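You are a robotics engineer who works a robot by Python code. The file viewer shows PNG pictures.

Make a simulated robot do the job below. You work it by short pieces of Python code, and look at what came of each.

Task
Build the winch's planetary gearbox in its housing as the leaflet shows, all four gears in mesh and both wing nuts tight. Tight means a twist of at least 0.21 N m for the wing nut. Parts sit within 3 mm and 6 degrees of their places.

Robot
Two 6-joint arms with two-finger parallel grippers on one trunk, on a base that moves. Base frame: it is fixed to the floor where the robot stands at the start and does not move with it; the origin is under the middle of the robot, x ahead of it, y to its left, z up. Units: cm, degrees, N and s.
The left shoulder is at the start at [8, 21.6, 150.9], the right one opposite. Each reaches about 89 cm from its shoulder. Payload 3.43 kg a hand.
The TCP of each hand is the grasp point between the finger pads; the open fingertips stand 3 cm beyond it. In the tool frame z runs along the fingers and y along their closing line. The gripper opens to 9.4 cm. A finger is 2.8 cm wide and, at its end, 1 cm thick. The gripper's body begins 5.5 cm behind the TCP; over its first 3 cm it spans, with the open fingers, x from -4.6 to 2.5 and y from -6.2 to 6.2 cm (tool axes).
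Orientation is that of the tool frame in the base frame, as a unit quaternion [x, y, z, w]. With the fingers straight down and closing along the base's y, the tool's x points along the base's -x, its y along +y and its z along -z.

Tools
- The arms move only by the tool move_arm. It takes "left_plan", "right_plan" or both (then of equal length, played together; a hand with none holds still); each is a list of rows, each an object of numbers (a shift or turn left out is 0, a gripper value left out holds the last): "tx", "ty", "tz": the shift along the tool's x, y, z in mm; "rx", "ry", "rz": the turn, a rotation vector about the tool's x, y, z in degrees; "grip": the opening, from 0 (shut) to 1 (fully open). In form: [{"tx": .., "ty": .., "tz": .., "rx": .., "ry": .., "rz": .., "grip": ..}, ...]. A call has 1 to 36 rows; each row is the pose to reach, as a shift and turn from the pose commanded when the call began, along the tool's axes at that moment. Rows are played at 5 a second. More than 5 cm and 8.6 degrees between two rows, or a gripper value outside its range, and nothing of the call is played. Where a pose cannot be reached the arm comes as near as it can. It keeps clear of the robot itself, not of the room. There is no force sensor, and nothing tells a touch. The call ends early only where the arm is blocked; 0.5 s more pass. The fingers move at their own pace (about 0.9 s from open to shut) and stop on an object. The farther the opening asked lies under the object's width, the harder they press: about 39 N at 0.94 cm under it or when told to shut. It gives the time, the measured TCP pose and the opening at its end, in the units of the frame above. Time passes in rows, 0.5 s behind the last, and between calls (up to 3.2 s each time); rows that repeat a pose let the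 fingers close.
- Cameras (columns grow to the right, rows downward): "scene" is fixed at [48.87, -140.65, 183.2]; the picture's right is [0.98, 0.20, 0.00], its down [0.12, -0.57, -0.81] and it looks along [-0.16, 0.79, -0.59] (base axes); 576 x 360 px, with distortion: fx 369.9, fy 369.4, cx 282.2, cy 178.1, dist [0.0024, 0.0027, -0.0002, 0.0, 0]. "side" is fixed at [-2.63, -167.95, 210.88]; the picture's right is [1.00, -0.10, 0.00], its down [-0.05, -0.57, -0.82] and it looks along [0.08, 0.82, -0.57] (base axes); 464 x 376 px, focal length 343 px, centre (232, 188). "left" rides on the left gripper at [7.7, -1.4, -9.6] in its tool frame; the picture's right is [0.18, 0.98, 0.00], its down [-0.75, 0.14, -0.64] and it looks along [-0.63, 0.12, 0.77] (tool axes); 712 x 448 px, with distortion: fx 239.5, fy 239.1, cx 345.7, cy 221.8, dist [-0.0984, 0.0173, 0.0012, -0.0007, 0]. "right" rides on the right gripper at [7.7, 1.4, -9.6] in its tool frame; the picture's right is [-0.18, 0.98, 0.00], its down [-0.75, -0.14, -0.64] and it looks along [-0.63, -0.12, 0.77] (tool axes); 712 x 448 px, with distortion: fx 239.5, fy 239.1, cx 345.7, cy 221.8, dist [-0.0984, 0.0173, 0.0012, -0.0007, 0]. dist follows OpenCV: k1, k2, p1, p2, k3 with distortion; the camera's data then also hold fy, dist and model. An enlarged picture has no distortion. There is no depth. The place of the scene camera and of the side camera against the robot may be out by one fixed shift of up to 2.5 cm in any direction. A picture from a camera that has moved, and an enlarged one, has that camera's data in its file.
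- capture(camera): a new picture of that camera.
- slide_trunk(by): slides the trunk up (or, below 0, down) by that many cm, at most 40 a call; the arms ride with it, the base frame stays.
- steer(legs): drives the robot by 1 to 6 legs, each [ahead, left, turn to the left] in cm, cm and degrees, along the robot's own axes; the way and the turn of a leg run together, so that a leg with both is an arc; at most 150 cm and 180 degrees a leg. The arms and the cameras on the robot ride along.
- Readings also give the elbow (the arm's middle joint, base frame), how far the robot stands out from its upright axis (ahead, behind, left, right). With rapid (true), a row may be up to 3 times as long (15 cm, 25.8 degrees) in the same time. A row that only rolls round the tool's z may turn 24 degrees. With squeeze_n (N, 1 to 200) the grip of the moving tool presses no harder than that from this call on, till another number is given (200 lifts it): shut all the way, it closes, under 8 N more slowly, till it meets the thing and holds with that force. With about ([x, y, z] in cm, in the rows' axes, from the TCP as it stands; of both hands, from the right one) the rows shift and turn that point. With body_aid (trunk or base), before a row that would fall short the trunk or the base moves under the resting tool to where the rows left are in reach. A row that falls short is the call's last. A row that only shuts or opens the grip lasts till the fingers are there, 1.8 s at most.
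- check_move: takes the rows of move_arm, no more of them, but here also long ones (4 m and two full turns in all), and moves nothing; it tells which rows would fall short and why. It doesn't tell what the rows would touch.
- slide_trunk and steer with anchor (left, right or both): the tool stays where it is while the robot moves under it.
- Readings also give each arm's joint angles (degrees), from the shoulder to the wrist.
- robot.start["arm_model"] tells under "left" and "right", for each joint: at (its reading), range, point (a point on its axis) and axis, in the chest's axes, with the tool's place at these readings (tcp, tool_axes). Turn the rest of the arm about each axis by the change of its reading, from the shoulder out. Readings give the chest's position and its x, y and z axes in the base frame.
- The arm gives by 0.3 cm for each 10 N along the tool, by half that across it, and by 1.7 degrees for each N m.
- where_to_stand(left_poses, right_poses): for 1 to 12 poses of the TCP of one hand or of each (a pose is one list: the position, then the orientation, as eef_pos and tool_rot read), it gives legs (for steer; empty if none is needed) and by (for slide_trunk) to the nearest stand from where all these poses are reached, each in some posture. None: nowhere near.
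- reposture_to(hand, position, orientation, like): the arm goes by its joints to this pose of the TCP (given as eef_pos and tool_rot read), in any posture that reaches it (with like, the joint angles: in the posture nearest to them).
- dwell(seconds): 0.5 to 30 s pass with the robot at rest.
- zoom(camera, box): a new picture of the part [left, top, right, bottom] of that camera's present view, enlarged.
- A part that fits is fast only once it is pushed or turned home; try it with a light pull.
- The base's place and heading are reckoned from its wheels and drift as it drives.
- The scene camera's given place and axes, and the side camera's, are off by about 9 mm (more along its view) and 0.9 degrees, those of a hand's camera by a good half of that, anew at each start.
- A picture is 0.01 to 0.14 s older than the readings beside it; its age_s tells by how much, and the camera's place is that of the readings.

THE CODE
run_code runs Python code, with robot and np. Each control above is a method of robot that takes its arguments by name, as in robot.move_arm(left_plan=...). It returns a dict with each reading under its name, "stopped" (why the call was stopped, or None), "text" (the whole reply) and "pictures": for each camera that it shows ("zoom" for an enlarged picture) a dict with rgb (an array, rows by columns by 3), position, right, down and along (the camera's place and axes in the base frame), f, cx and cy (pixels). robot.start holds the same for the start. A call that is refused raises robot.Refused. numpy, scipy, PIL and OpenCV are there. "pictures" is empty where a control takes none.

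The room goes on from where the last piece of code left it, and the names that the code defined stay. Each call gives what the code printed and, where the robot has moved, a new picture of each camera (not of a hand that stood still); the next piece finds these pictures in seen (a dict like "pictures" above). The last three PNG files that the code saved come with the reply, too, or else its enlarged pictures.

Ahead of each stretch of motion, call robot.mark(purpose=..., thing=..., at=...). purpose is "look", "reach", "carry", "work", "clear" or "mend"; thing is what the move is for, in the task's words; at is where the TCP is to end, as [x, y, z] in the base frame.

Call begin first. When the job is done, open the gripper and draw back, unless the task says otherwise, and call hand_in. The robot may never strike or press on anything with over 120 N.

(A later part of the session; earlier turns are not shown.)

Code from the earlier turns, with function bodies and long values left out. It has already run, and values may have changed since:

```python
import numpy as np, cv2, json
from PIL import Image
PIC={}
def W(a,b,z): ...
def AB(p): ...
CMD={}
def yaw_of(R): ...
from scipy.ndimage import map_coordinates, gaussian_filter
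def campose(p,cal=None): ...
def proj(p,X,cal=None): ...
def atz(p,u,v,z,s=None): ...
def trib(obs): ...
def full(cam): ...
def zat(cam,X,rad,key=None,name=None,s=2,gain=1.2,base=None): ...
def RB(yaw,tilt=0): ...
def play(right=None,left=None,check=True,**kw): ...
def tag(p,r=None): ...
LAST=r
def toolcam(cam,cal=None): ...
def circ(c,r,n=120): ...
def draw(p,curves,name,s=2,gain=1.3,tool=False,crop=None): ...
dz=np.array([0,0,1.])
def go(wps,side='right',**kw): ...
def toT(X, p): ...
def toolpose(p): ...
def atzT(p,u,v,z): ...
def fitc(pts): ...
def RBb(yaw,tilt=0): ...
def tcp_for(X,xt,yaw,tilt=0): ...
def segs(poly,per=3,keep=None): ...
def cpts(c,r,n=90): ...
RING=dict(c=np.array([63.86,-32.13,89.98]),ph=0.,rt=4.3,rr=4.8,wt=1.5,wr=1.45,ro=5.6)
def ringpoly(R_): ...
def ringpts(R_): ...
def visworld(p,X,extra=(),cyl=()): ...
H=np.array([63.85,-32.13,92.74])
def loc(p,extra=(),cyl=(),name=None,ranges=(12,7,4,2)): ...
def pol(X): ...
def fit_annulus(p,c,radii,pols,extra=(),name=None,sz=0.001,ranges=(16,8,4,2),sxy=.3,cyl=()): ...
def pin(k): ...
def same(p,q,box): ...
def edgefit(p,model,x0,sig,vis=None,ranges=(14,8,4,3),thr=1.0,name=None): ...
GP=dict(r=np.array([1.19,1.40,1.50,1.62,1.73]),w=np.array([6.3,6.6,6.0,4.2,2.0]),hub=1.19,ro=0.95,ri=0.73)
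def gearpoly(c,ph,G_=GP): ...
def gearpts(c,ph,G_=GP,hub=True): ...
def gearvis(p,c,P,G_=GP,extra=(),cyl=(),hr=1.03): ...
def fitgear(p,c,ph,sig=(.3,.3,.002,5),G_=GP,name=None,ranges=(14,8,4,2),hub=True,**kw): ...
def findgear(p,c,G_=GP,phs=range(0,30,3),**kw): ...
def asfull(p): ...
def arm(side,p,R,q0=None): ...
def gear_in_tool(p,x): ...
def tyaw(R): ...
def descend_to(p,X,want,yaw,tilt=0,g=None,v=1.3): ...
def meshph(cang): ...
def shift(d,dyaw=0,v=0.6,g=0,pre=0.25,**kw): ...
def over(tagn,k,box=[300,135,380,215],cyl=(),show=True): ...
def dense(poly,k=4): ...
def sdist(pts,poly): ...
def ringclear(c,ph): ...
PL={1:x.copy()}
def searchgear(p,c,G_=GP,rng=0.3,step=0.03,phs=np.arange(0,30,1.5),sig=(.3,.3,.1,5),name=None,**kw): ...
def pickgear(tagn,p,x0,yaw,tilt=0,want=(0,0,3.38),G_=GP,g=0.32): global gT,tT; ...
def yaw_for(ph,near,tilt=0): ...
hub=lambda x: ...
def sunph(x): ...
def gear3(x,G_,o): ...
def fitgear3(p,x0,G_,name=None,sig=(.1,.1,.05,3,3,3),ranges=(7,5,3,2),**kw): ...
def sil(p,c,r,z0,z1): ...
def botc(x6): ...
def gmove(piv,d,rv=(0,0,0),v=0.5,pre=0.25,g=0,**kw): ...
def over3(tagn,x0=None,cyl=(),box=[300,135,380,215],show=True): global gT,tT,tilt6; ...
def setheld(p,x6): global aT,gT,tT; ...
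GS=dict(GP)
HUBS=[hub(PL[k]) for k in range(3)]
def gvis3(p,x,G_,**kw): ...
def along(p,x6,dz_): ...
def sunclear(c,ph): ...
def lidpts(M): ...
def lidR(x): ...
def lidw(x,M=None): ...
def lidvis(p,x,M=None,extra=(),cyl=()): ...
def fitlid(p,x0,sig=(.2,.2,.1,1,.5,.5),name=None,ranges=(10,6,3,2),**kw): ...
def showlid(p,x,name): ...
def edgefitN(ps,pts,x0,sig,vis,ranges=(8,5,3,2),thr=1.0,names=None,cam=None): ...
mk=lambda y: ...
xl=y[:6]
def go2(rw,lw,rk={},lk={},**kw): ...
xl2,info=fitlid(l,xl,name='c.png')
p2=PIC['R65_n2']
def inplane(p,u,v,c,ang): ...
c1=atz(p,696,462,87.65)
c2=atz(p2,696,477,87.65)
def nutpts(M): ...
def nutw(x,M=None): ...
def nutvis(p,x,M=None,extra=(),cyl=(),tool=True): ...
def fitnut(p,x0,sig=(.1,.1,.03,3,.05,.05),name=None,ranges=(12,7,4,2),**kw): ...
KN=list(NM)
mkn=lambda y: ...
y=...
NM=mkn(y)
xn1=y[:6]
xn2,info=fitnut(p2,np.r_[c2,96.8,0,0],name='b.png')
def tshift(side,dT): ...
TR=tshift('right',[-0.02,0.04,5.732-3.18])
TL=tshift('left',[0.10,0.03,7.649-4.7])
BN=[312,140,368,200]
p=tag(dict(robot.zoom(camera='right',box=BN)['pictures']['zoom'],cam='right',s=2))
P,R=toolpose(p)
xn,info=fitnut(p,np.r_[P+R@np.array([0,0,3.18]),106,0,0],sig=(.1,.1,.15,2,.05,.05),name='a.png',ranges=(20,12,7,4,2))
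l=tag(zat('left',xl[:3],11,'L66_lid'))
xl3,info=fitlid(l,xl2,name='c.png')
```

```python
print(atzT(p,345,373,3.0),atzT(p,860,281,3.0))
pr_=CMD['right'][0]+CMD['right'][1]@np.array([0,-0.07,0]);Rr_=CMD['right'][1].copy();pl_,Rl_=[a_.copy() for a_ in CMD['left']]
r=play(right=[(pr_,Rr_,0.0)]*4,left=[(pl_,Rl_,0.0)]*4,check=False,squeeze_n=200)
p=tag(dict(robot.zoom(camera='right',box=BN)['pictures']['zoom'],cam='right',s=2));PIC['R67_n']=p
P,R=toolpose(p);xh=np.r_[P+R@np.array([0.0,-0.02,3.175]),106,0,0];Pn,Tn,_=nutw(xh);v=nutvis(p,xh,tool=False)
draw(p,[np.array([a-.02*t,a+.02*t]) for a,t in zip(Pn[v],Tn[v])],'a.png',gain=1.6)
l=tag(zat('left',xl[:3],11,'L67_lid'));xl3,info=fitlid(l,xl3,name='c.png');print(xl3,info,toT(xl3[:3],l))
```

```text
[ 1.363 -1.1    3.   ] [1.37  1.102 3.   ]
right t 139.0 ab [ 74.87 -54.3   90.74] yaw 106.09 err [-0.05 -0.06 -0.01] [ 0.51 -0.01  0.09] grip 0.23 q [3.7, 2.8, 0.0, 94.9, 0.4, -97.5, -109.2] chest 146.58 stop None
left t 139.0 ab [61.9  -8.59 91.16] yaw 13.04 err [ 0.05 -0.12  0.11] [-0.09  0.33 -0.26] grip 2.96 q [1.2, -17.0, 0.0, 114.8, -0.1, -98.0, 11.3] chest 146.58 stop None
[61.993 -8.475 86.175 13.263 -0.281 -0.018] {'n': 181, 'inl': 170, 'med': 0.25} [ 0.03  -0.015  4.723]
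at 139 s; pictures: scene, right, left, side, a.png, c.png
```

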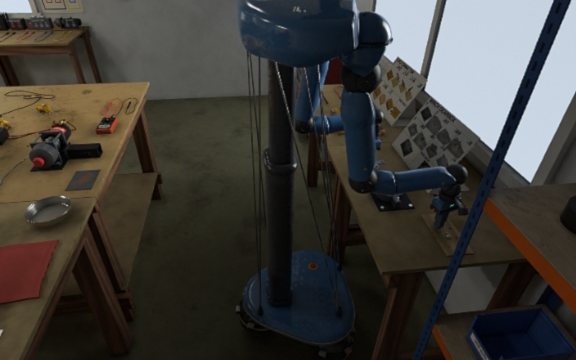

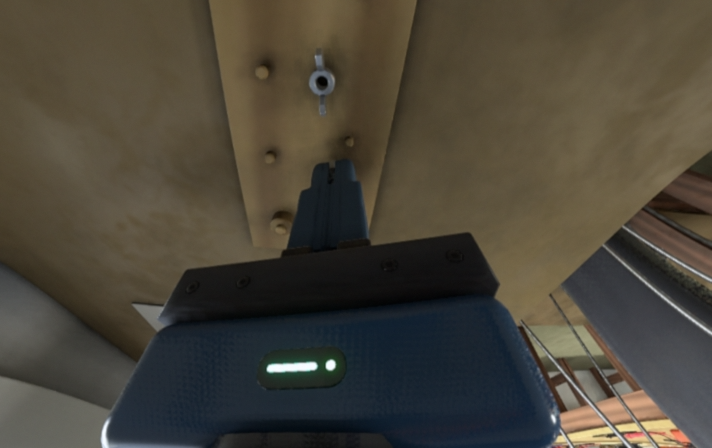

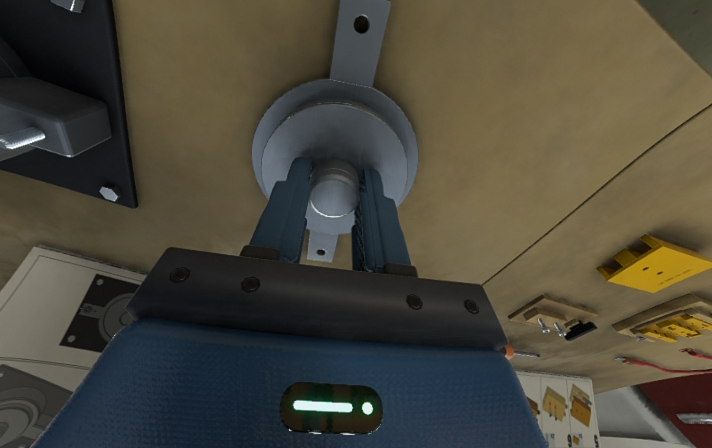

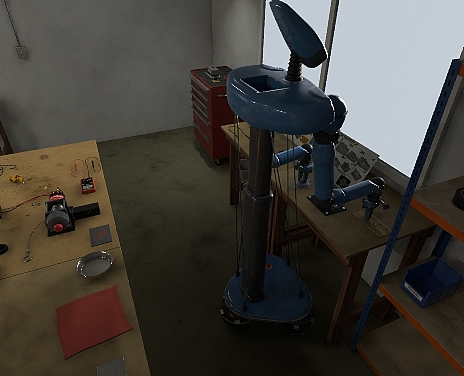

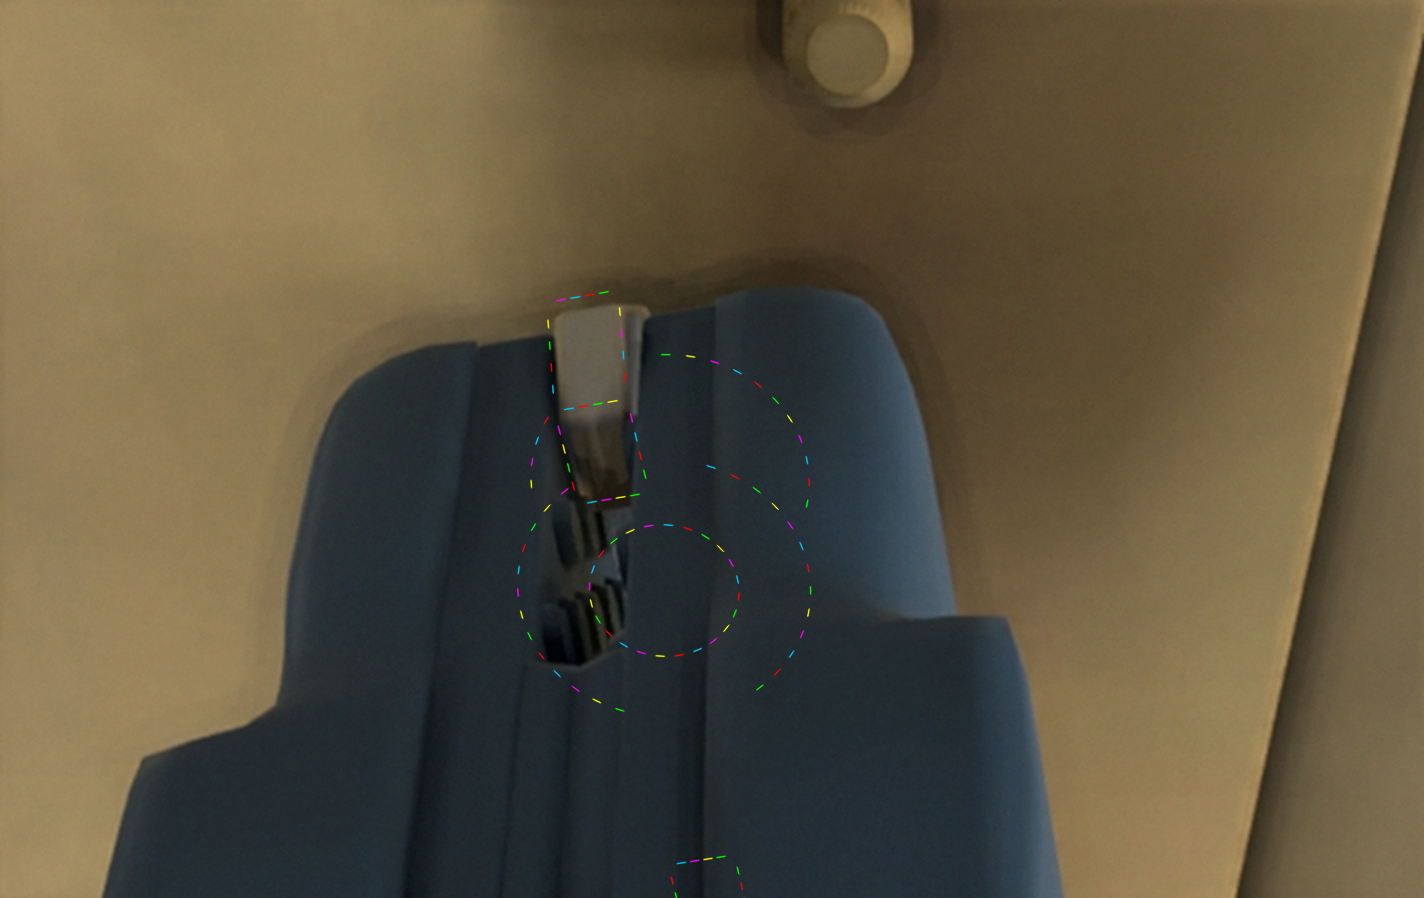

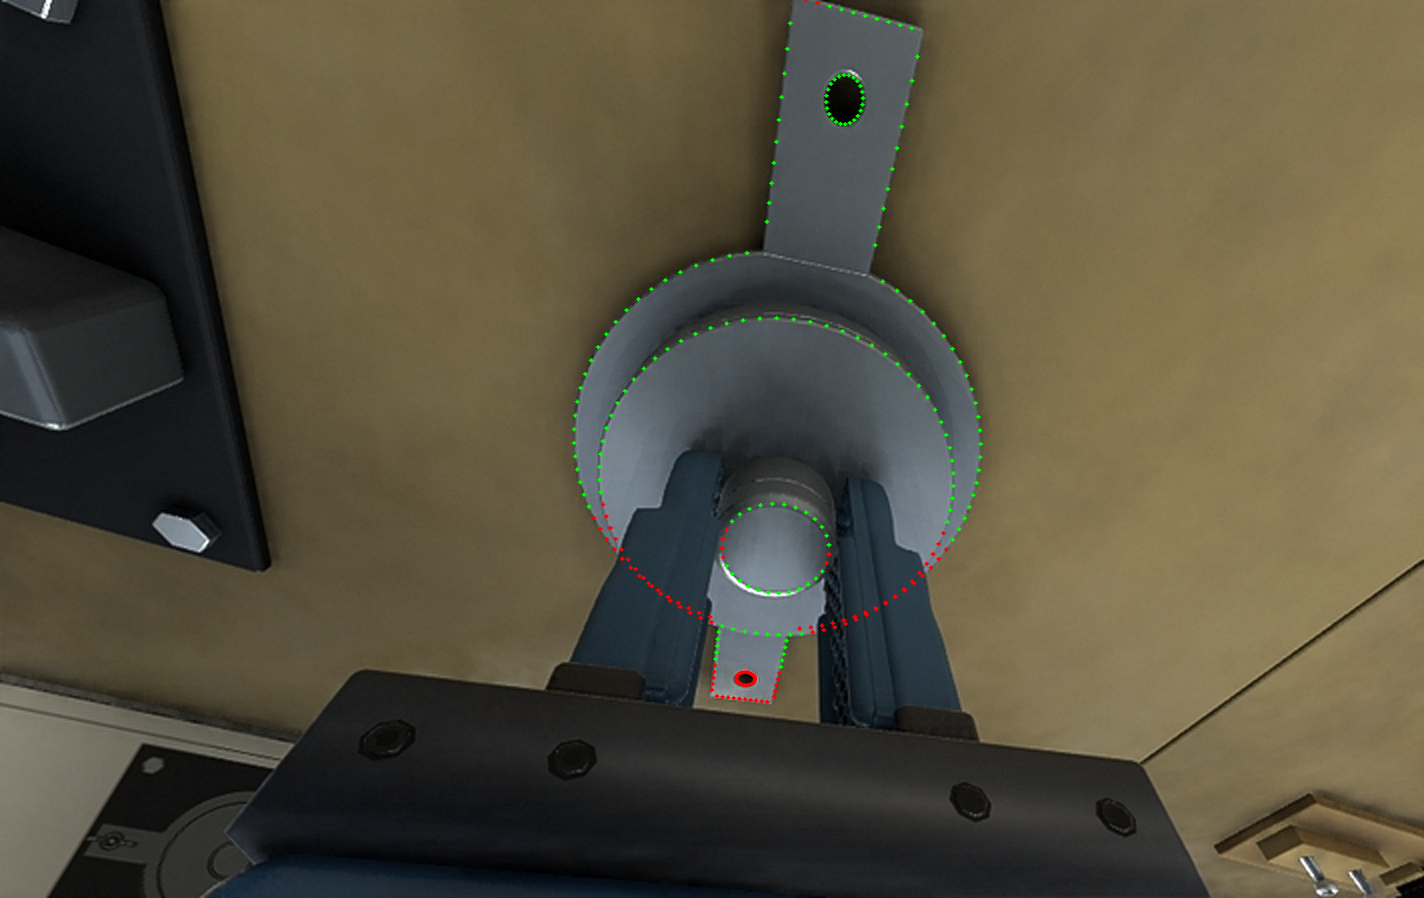

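```python
SL=np.array([63.89,-23.97,91.46]);SR=np.array([63.84,-40.32,91.46])
def campic(side,T,yaw,tilt=0):
    oT,RT=toolcam(side);R=RBb(yaw,tilt);return np.array(T)+R@oT,R@RT
def pix(side,T,yaw,X,tilt=0):
    o,Rc=campic(side,T,yaw,tilt);Y=(np.array(X)-o)@Rc;x_=Y[...,:2]/Y[...,2:];r2=(x_**2).sum(-1,keepdims=True);return (x_*(1-.0984*r2+.0173*r2*r2)*239.5+[345.7,221.8]).round()
for T,yw in [((62,-50.5,94.5),165),((64,-50.5,94.5),165),((60,-50,94.5),170),((58,-49.5,94.5),172),((61,-50.5,96),168)]:
    q,e,pts=arm('right',T,RB(yw));print(T,yw,q.round(),pix('right',T,yw,[SR,RING['c'],RING['c']+[-5,0,0],SL]).tolist())
for T,yw in [((63.87,-32.13,98.4),-90),((62,-8.5,98.4),13),((62.5,-15,98.4),-40)]:
    q,e,pts=arm('left',T,RB(yw));print(T,q.round(),e,[x_.round(1) for x_ in pts])
```

```text
(62, -50.5, 94.5) 165 [  -4.  -17.    0.  121.    0. -104. -161.] [[204.0, 214.0], [151.0, 234.0], [192.0, 267.0], [95.0, 270.0]]
(64, -50.5, 94.5) 165 [  -4.  -14.    0.  118.    0. -104. -161.] [[223.0, 232.0], [168.0, 248.0], [206.0, 278.0], [113.0, 281.0]]
(60, -50, 94.5) 170 [  -6.  -20.    0.  123.    0. -103. -164.] [[183.0, 180.0], [122.0, 203.0], [166.0, 243.0], [55.0, 239.0]]
(58, -49.5, 94.5) 172 [  -7.  -24.    0.  125.    0. -102. -164.] [[165.0, 146.0], [101.0, 174.0], [148.0, 222.0], [22.0, 213.0]]
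(61, -50.5, 96) 168 [  -4.  -18.    0.  125.    0. -106. -163.] [[200.0, 187.0], [144.0, 209.0], [183.0, 244.0], [84.0, 243.0]]
(63.87, -32.13, 98.4) [ -41.    1.    0.  111.    0. -112.  -50.] 9.168649058541182e-11 [array([ 37. ,  -9.3, 157. ]), array([ 37. ,  -9.3, 146.8]), array([ 37.2,  -9.4, 135.9]), array([ 40.4, -12.1, 110.6]), array([ 48.6, -19.1, 110.9]), array([ 63.9, -32.1, 118.9]), array([ 63.9, -32.1, 111.9])]
(62, -8.5, 98.4) [   1.  -15.    0.  127.   -0. -111.   11.] 1.1640657631991345e-14 [array([ 37. ,  -9.3, 157. ]), array([ 37. ,  -9.3, 146.8]), array([ 34.2,  -9.3, 136.3]), array([ 31.1,  -9.4, 110.8]), array([ 41.9,  -9.1, 111.1]), array([ 62. ,  -8.5, 118.9]), array([ 62. ,  -8.5, 111.9])]
(62.5, -15, 98.4) [ -13.  -13.    0.  125.   -0. -112.  -27.] 4.7941539149376577e-14 [array([ 37. ,  -9.3, 157. ]), array([ 37. ,  -9.3, 146.8]), array([ 34.6,  -8.7, 136.2]), array([ 32.4,  -8.2, 110.7]), array([ 42.9, -10.6, 111. ]), array([ 62.5, -15. , 118.9]), array([ 62.5, -15. , 111.9])]
at 139 s; pictures: none, as the robot has not moved
```

```python
p0=AB(CMD['right'][0])
robot.mark(purpose='carry',thing='first wing nut',at=list(W(60,-50,94.5)))
r=go([((p0[0],p0[1],93.6),106,0),((70,-53,94.6),130,0),((60,-50,94.5),169,0)],w=7.5)
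q=tag(zat('right',RING['c']+dz*.5,7,'R68_h','a.png',gain=1.5));HUBS4=HUBS+[((H[0],H[1]),1.05,89.7,91.05)];loc(q,cyl=HUBS4,ranges=(16,12,7,4,2))
tag(zat('right',SR-dz*.6,1.8,'R68_s','b.png',gain=1.4));tag(dict(robot.zoom(camera='right',box=BN)['pictures']['zoom'],cam='right',s=2))
loc(q,cyl=HUBS4,ranges=(16,12,7,4,2))
for k in (0,1,2):
    xx,info=fitgear(q,np.r_[PL[k][:2],89.85],PL[k][3],sig=(.05,.05,.1,3),ranges=(7,5,3,2),G_=GP);print(k,xx,info)
xx,info=fitgear(q,[*H[:2],89.85],10.5,sig=(.01,.01,.1,3),ranges=(5,3,2),G_=GS);print('sun',xx,info)
print(LAST['right_grip_width'])
```

```text
right t 141.9 ab [ 60.05 -50.09  94.53] yaw -190.93 err [ 0.05 -0.09  0.03] [0.22 0.13 0.07] grip 0.19 q [-5.0, -20.3, 0.0, 123.3, 0.3, -103.1, -163.5] chest 146.57 stop None
loc right [-0.052  0.07  -0.099 -0.047  0.061  0.007] {'n': 373, 'inl': 368, 'med': 0.25}
loc right [-0.052  0.07  -0.099 -0.047  0.061  0.007] {'n': 373, 'inl': 368, 'med': 0.25}
0 [ 63.886 -29.134  89.872   2.133] {'n': 145, 'inl': 125, 'med': 0.27}
1 [ 61.218 -33.622  89.913   2.768] {'n': 157, 'inl': 150, 'med': 0.25}
2 [ 66.381 -33.727  89.874   1.479] {'n': 151, 'inl': 142, 'med': 0.26}
sun [ 63.846 -32.13   89.853  10.226] {'n': 129, 'inl': 103, 'med': 0.38}
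0.19
at 142 s; pictures: scene, right, side, a.png, b.png
```

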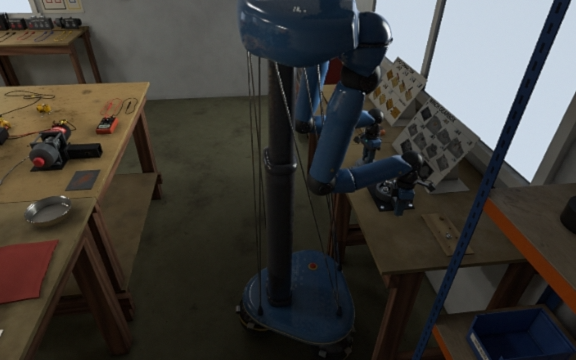

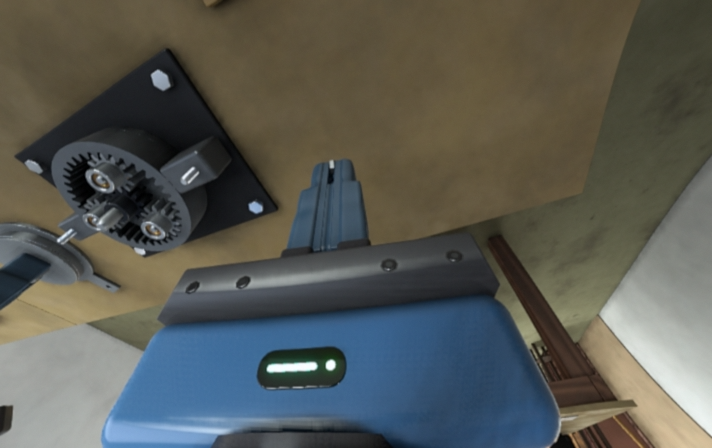

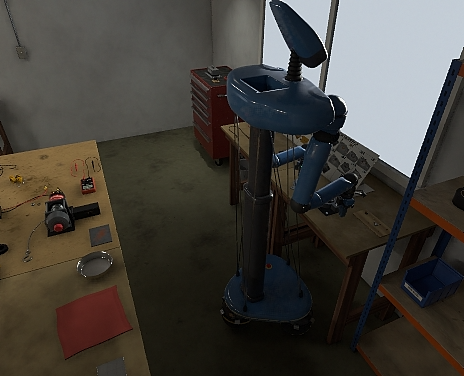

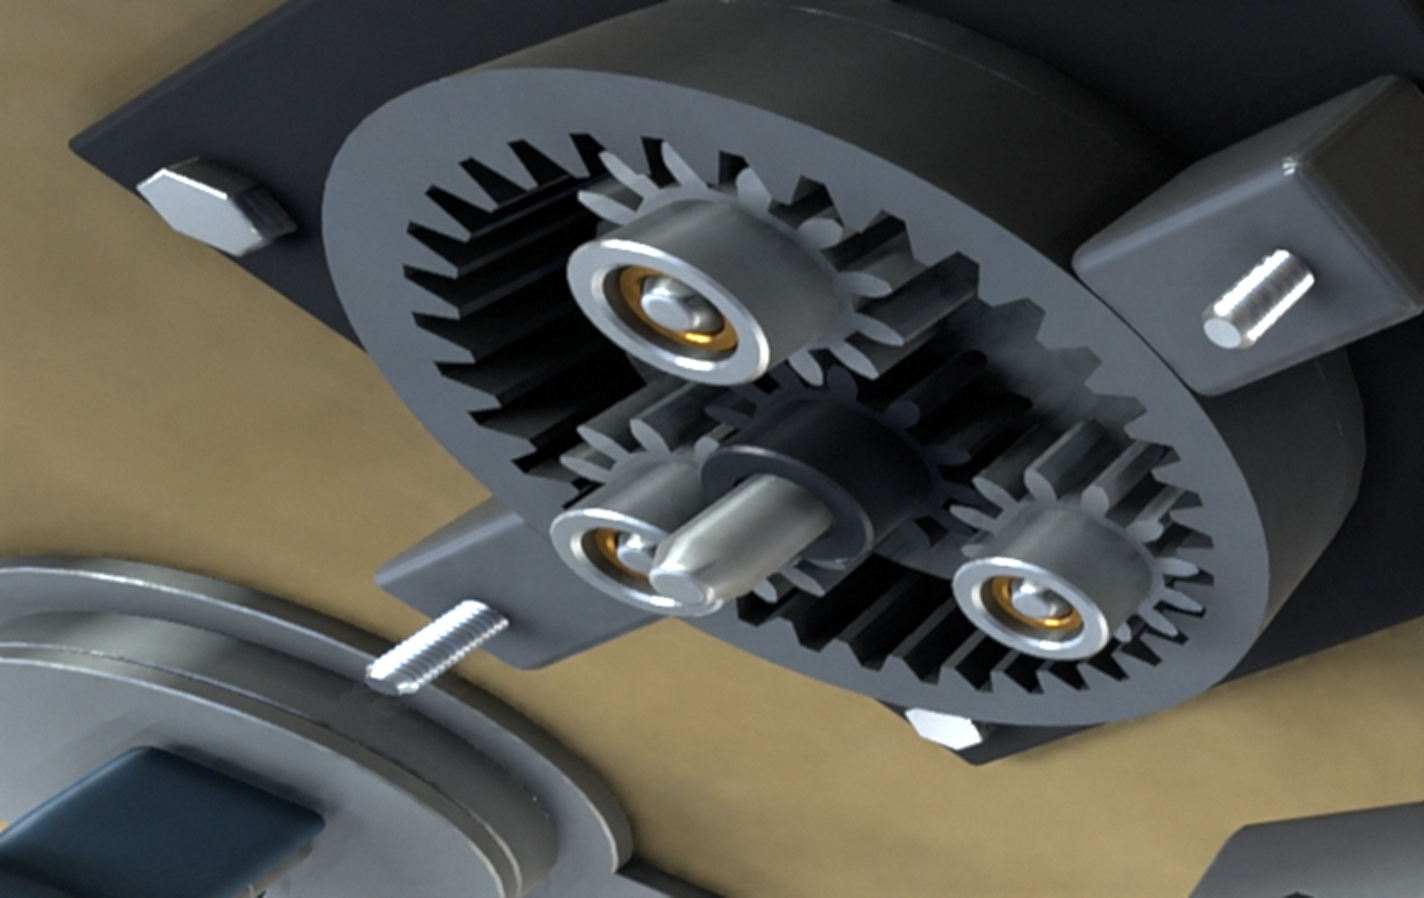

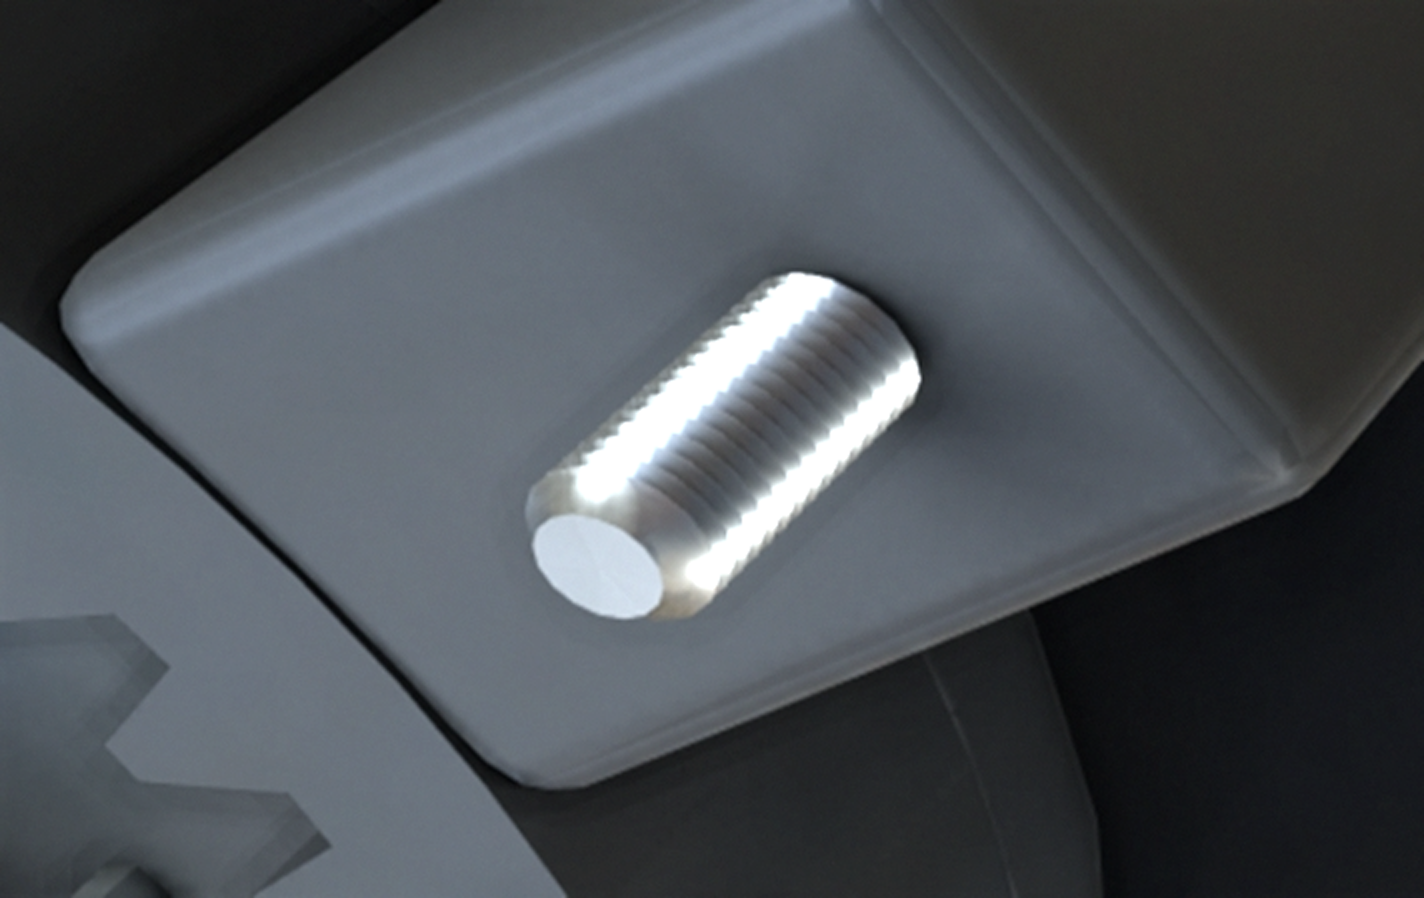

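```python
q=PIC['R68_h']
B1,e=trib([(q,206,209),(PIC['R5_l'],708,762)]);print(B1,e)
B2,e=trib([(PIC['L64_lid2'],43,342),(PIC['R13_lid'],134,148),(q,943,727)]);print(B2,e)
zb=(B1[2]+B2[2])/2;f0=full('right')
BOLT=[B1,B2,np.r_[2*H[:2]-B1[:2],zb],np.r_[2*H[:2]-B2[:2],zb]]
for i,B in enumerate(BOLT): tag(zat('right',B,1.5,'R68_B%d'%i,base=f0))
tag(zat('right',SL-dz*.6,1.8,'R68_sL',base=f0));loc(q,cyl=HUBS4,ranges=(16,12,7,4,2))
print('SR',atz(PIC['R68_s'],597,567,91.46),'SL',trib([(PIC['L64_stud'],609,542),(PIC['R5_l'],1168,237),(q,381,684)]))
def hexpts(x):
    a=np.radians(x[3]+60*np.arange(7));return segs(np.stack([x[0]+x[4]*np.cos(a),x[1]+x[4]*np.sin(a),x[2]+0*a],-1),8)
ims=[];HEX=[]
for i,B in enumerate(BOLT):
    p=PIC['R68_B%d'%i];G=np.log(gaussian_filter(p['rgb'].astype(np.float32).mean(2),3)+12)*60;gy,gx=np.gradient(G);best=(-1,)
    offs=np.array([(a_,b_,0) for a_ in np.arange(-.2,.21,.02) for b_ in np.arange(-.2,.21,.02)])
    for ph in range(0,60,4):
        P,T=hexpts([*B[:2],zb,ph,.72]);t=proj(p,P+.005*T)-proj(p,P);t/=np.linalg.norm(t,axis=1)[:,None];uv=proj(p,P[None]+offs[:,None])
        sc=np.abs(map_coordinates(gx,[uv[...,1],uv[...,0]],order=1)*t[:,1]-map_coordinates(gy,[uv[...,1],uv[...,0]],order=1)*t[:,0]).mean(1)
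        if sc.max()>best[0]: best=(sc.max(),offs[sc.argmax()],ph)
    ps=[p]+{0:[PIC['R5_l']],1:[PIC['L64_lid2'],PIC['R13_lid']]}.get(i,[])
    xh_,info=edgefitN(ps,hexpts,[*(B+best[1])[:2],zb,best[2],.72],[.1,.1,.05 if i<2 else .002,5,.03],lambda p,x:np.ones(48,bool),ranges=(8,5,3,2),names=['t%d.png'%i]);print(i,xh_,info);HEX.append(xh_)
    ims.append(np.array(Image.open('t%d.png'%i).resize((712,448))))
Image.fromarray(np.vstack([np.hstack(ims[:2]),np.hstack(ims[2:])])).save('a.png')
```

```text
[ 69.852 -23.724  87.088] [0.013 0.013]
[ 57.874 -23.65   87.101] [0.031 0.048 0.046]
loc right [-0.052  0.07  -0.099 -0.047  0.061  0.007] {'n': 373, 'inl': 368, 'med': 0.25}
SR [ 63.821 -40.268  91.46 ] SL (array([ 63.891, -23.994,  91.508]), array([0.019, 0.033, 0.031]))
0 [ 69.808 -23.83   87.249  30.015   0.702] [(47, 36, 0.48), (48, 48, 0.5)]
1 [ 57.87  -23.65   87.138  31.52    0.703] [(36, 31, 0.36), (48, 48, 0.17), (33, 24, 0.83)]
2 [ 57.843 -40.593  87.094  30.415   0.701] [(48, 48, 0.29)]
3 [ 69.82  -40.603  87.094  30.058   0.698] [(48, 48, 0.25)]
at 142 s; pictures: t2.png, t3.png, a.png
```

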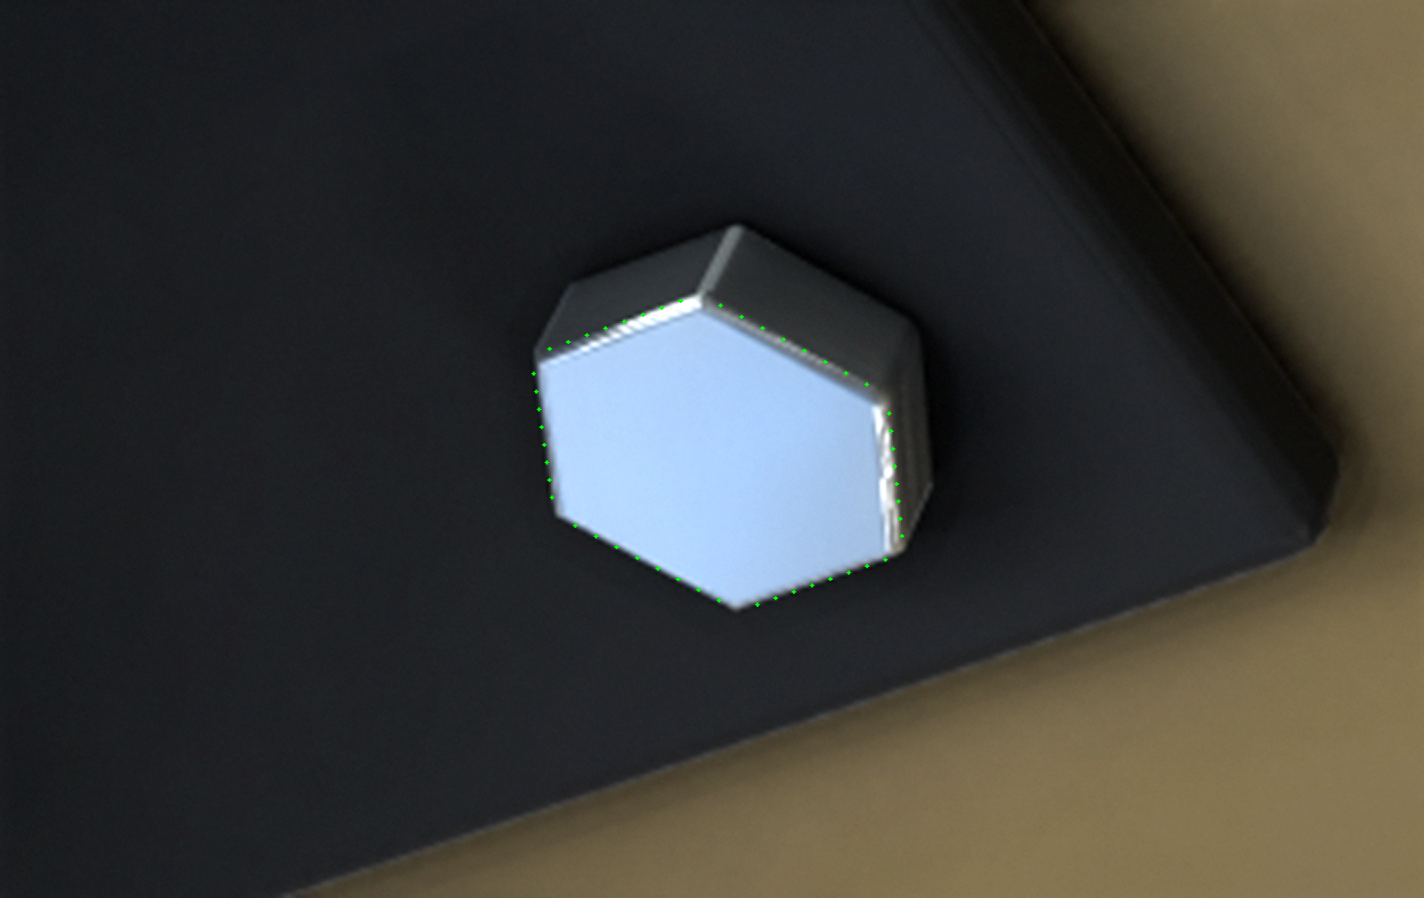

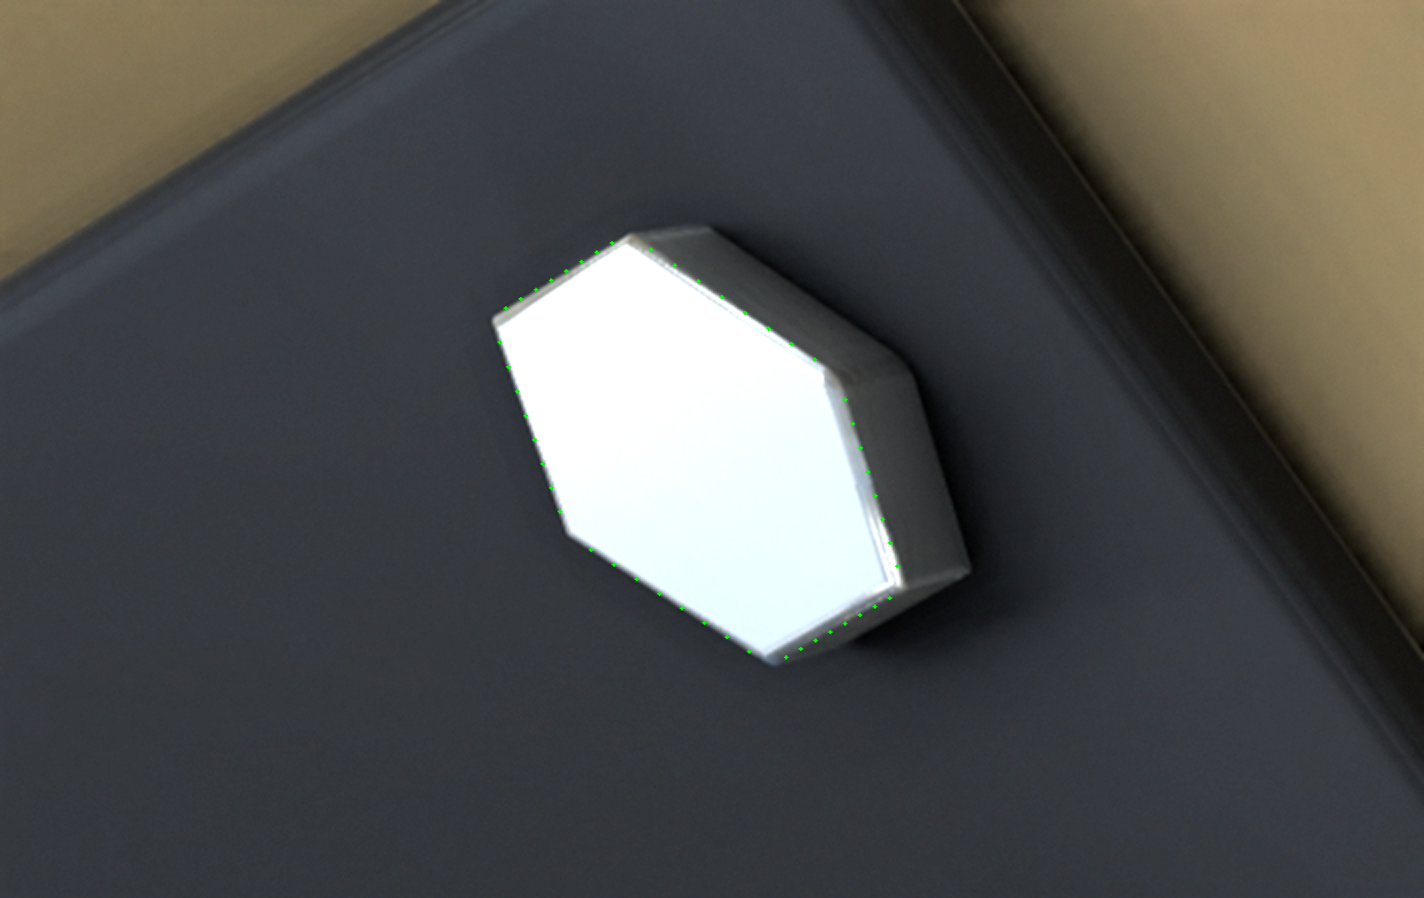

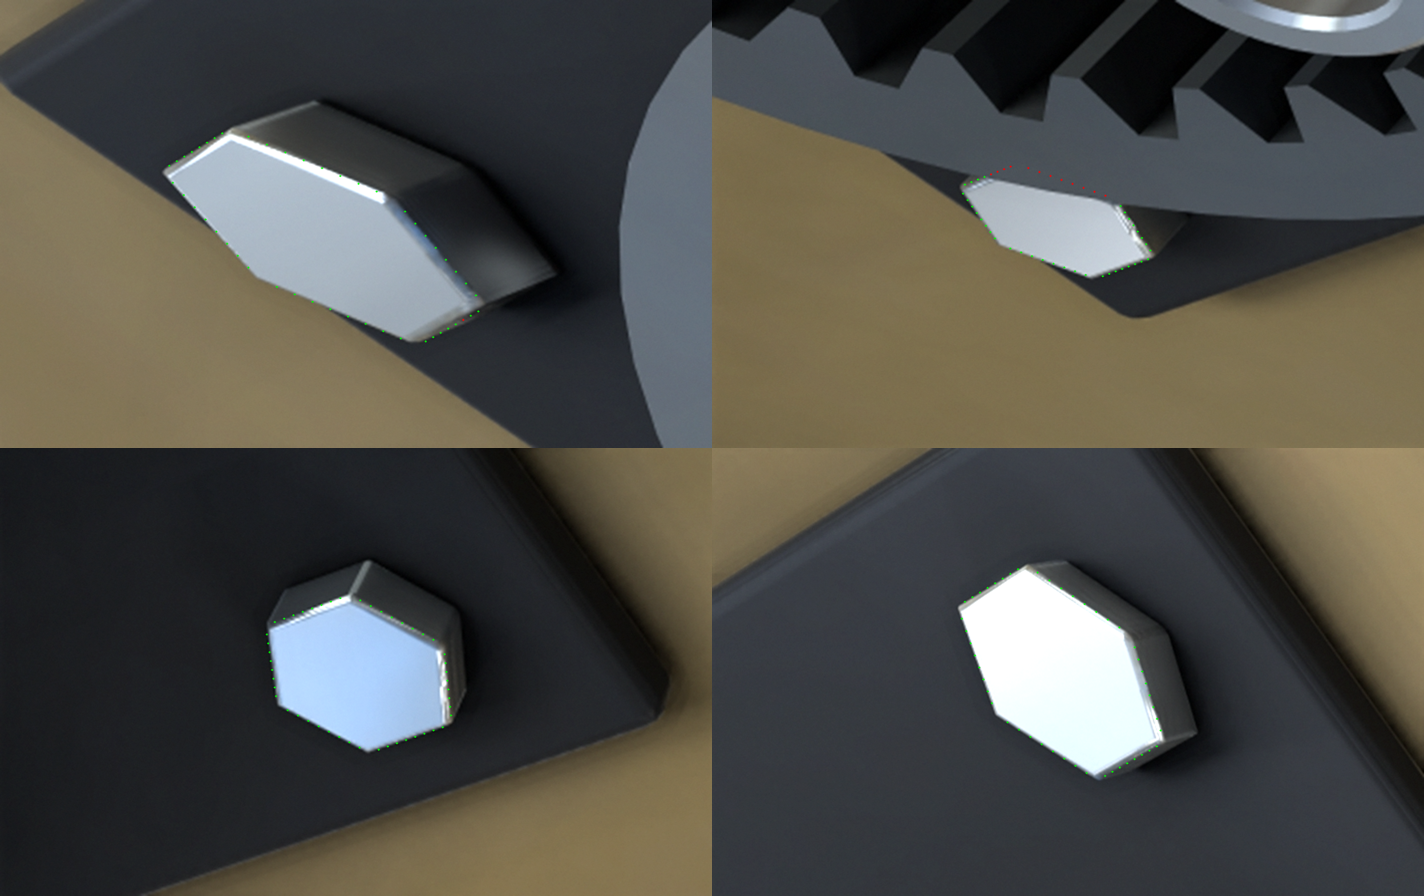

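```python
SL=np.array([63.88,-23.97,91.49]);SR=np.array([63.82,-40.30,91.49])
HEX=[np.array([a_,b_,87.09,30,.70]) for a_,b_ in ((69.86,-23.68),(57.86,-23.66),(57.84,-40.593),(69.82,-40.603))]
l=PIC['L67_lid'];P,R=toolpose(l);lT=R.T@(xl3[:3]-P);lR=R.T@lidR(xl3)
yl=-90.2;T=tcp_for([*H[:2],92.4],lT,yl);print(T);p0=AB(CMD['left'][0])
robot.mark(purpose='carry',thing='lid',at=list(W(*tcp_for([*H[:2],90.36],lT,yl))))
r=go([((p0[0],p0[1],96.0),13.3,0),((62.4,-12,98.6),-10,0),((63.5,-27,98.7),-80,0),((T[0],T[1],98.6),yl,0),(T,yl,0)],side='left',blend=1.2,w=6.5)
def loc2(cam,tagn,feats,ranges=(20,12,7,4,2),base=None,sig=(.1,.1,.1,.03,.03,.03),x0=None):
    """localise a hand camera from bolts (0..3) and stud tips ('L','R')"""
    base=base or full(cam);ps=[];Ps=[]
    for f_ in feats:
        if f_ in ('L','R'): c=SL if f_=='L' else SR;Ps.append(cpts(c,.2,24))
        else: c=HEX[f_][:3];Ps.append(hexpts(HEX[f_]))
        ps.append(tag(zat(cam,c,2.6,'%s%s_B%s'%(cam[0].upper(),tagn,f_),base=base)))
    P=np.vstack([a for a,_ in Ps]);T=np.vstack([a for _,a in Ps]);idx=np.concatenate([[i]*len(a) for i,(a,_) in enumerate(Ps)])
    for i,p in enumerate(ps): p['_i']=i
    x,info=edgefitN(ps,lambda x:(P,T),np.zeros(6) if x0 is None else x0,sig,lambda p,x:idx==p['_i'],ranges=ranges,cam=lambda i,p,x:dict(p,dp=x[:3],dr=x[3:]))
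    for o in PIC.values():
        if o.get('cam')==cam and o.get('t')==ps[0]['t']: o['dp']=x[:3];o['dr']=x[3:]
    print('loc2',cam,x,info);return x
fl=full('left');fr=full('right')
tag(zat('left',[*H[:2],92.4],11,'L69_lid',base=fl));tag(zat('left',SL+dz*.4,1.8,'L69_s',base=fl))
tag(zat('right',[H[0],H[1]-3,92.4],8,'R69_lid',base=fr));tag(zat('right',SR+dz*.2,2.2,'R69_s',base=fr))
loc2('left',69,[0,1],base=fl);loc2('right',69,[0,2,3],base=fr)
l=PIC['L69_lid'];P,R=toolpose(l);Rl=R@lR;x0=np.r_[P+R@lT,np.degrees(np.arctan2(Rl[1,0],Rl[0,0])),0,0];print(x0)
xL,info=edgefitN([l,PIC['R69_lid']],lambda x:lidw(x),x0,[.1,.1,.1,1,1,1],lambda p,x:lidvis(p,x),ranges=(10,6,4,2),names=[None,'b.png']);print(xL,info)
def holes(x): return [x[:3]+lidR(x)@np.array([s*8.19,0,-.4]) for s in (-1,1)]
print('holes(bottom)',holes(xL),'offsets',SL-holes(xL)[0],SR-holes(xL)[1])
draw(PIC['L69_s'],[circ(SL,.2),circ(holes(xL)[0]+.4*dz,.35)],'a.png');draw(PIC['R69_s'],[circ(SR,.2),circ(holes(xL)[1]+.4*dz,.35),circ(SR*[1,1,0]+89.94*dz,.3)],'c.png')
```

```text
[ 63.865 -32.16   97.123]
left t 147.1 ab [ 63.86 -32.09  97.05] yaw -90.29 err [-0.01  0.07 -0.07] [ 0.41 -0.02 -0.09] grip 2.96 q [-41.3, 0.6, 0.0, 109.0, -0.3, -109.6, -49.6] chest 146.58 stop None
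loc2 left [-0.095 -0.129  0.052 -0.004  0.002 -0.048] [(48, 47, 0.48), (29, 29, 0.28)]
loc2 right [-0.208  0.143  0.041  0.005 -0.031  0.063] [(9, 9, 0.26), (48, 48, 0.28), (48, 47, 0.24)]
[ 63.788 -32.164  92.388 -90.035   0.      0.   ]
[ 63.793 -32.119  92.535 -90.064  -0.112   0.097] [(176, 165, 0.37), (169, 150, 0.32)]
holes(bottom) [array([ 63.801, -23.93 ,  92.119]), array([ 63.783, -40.31 ,  92.151])] offsets [ 0.079 -0.04  -0.629] [ 0.037  0.01  -0.661]
at 147 s; pictures: scene, left, side, b.png, a.png, c.png
```

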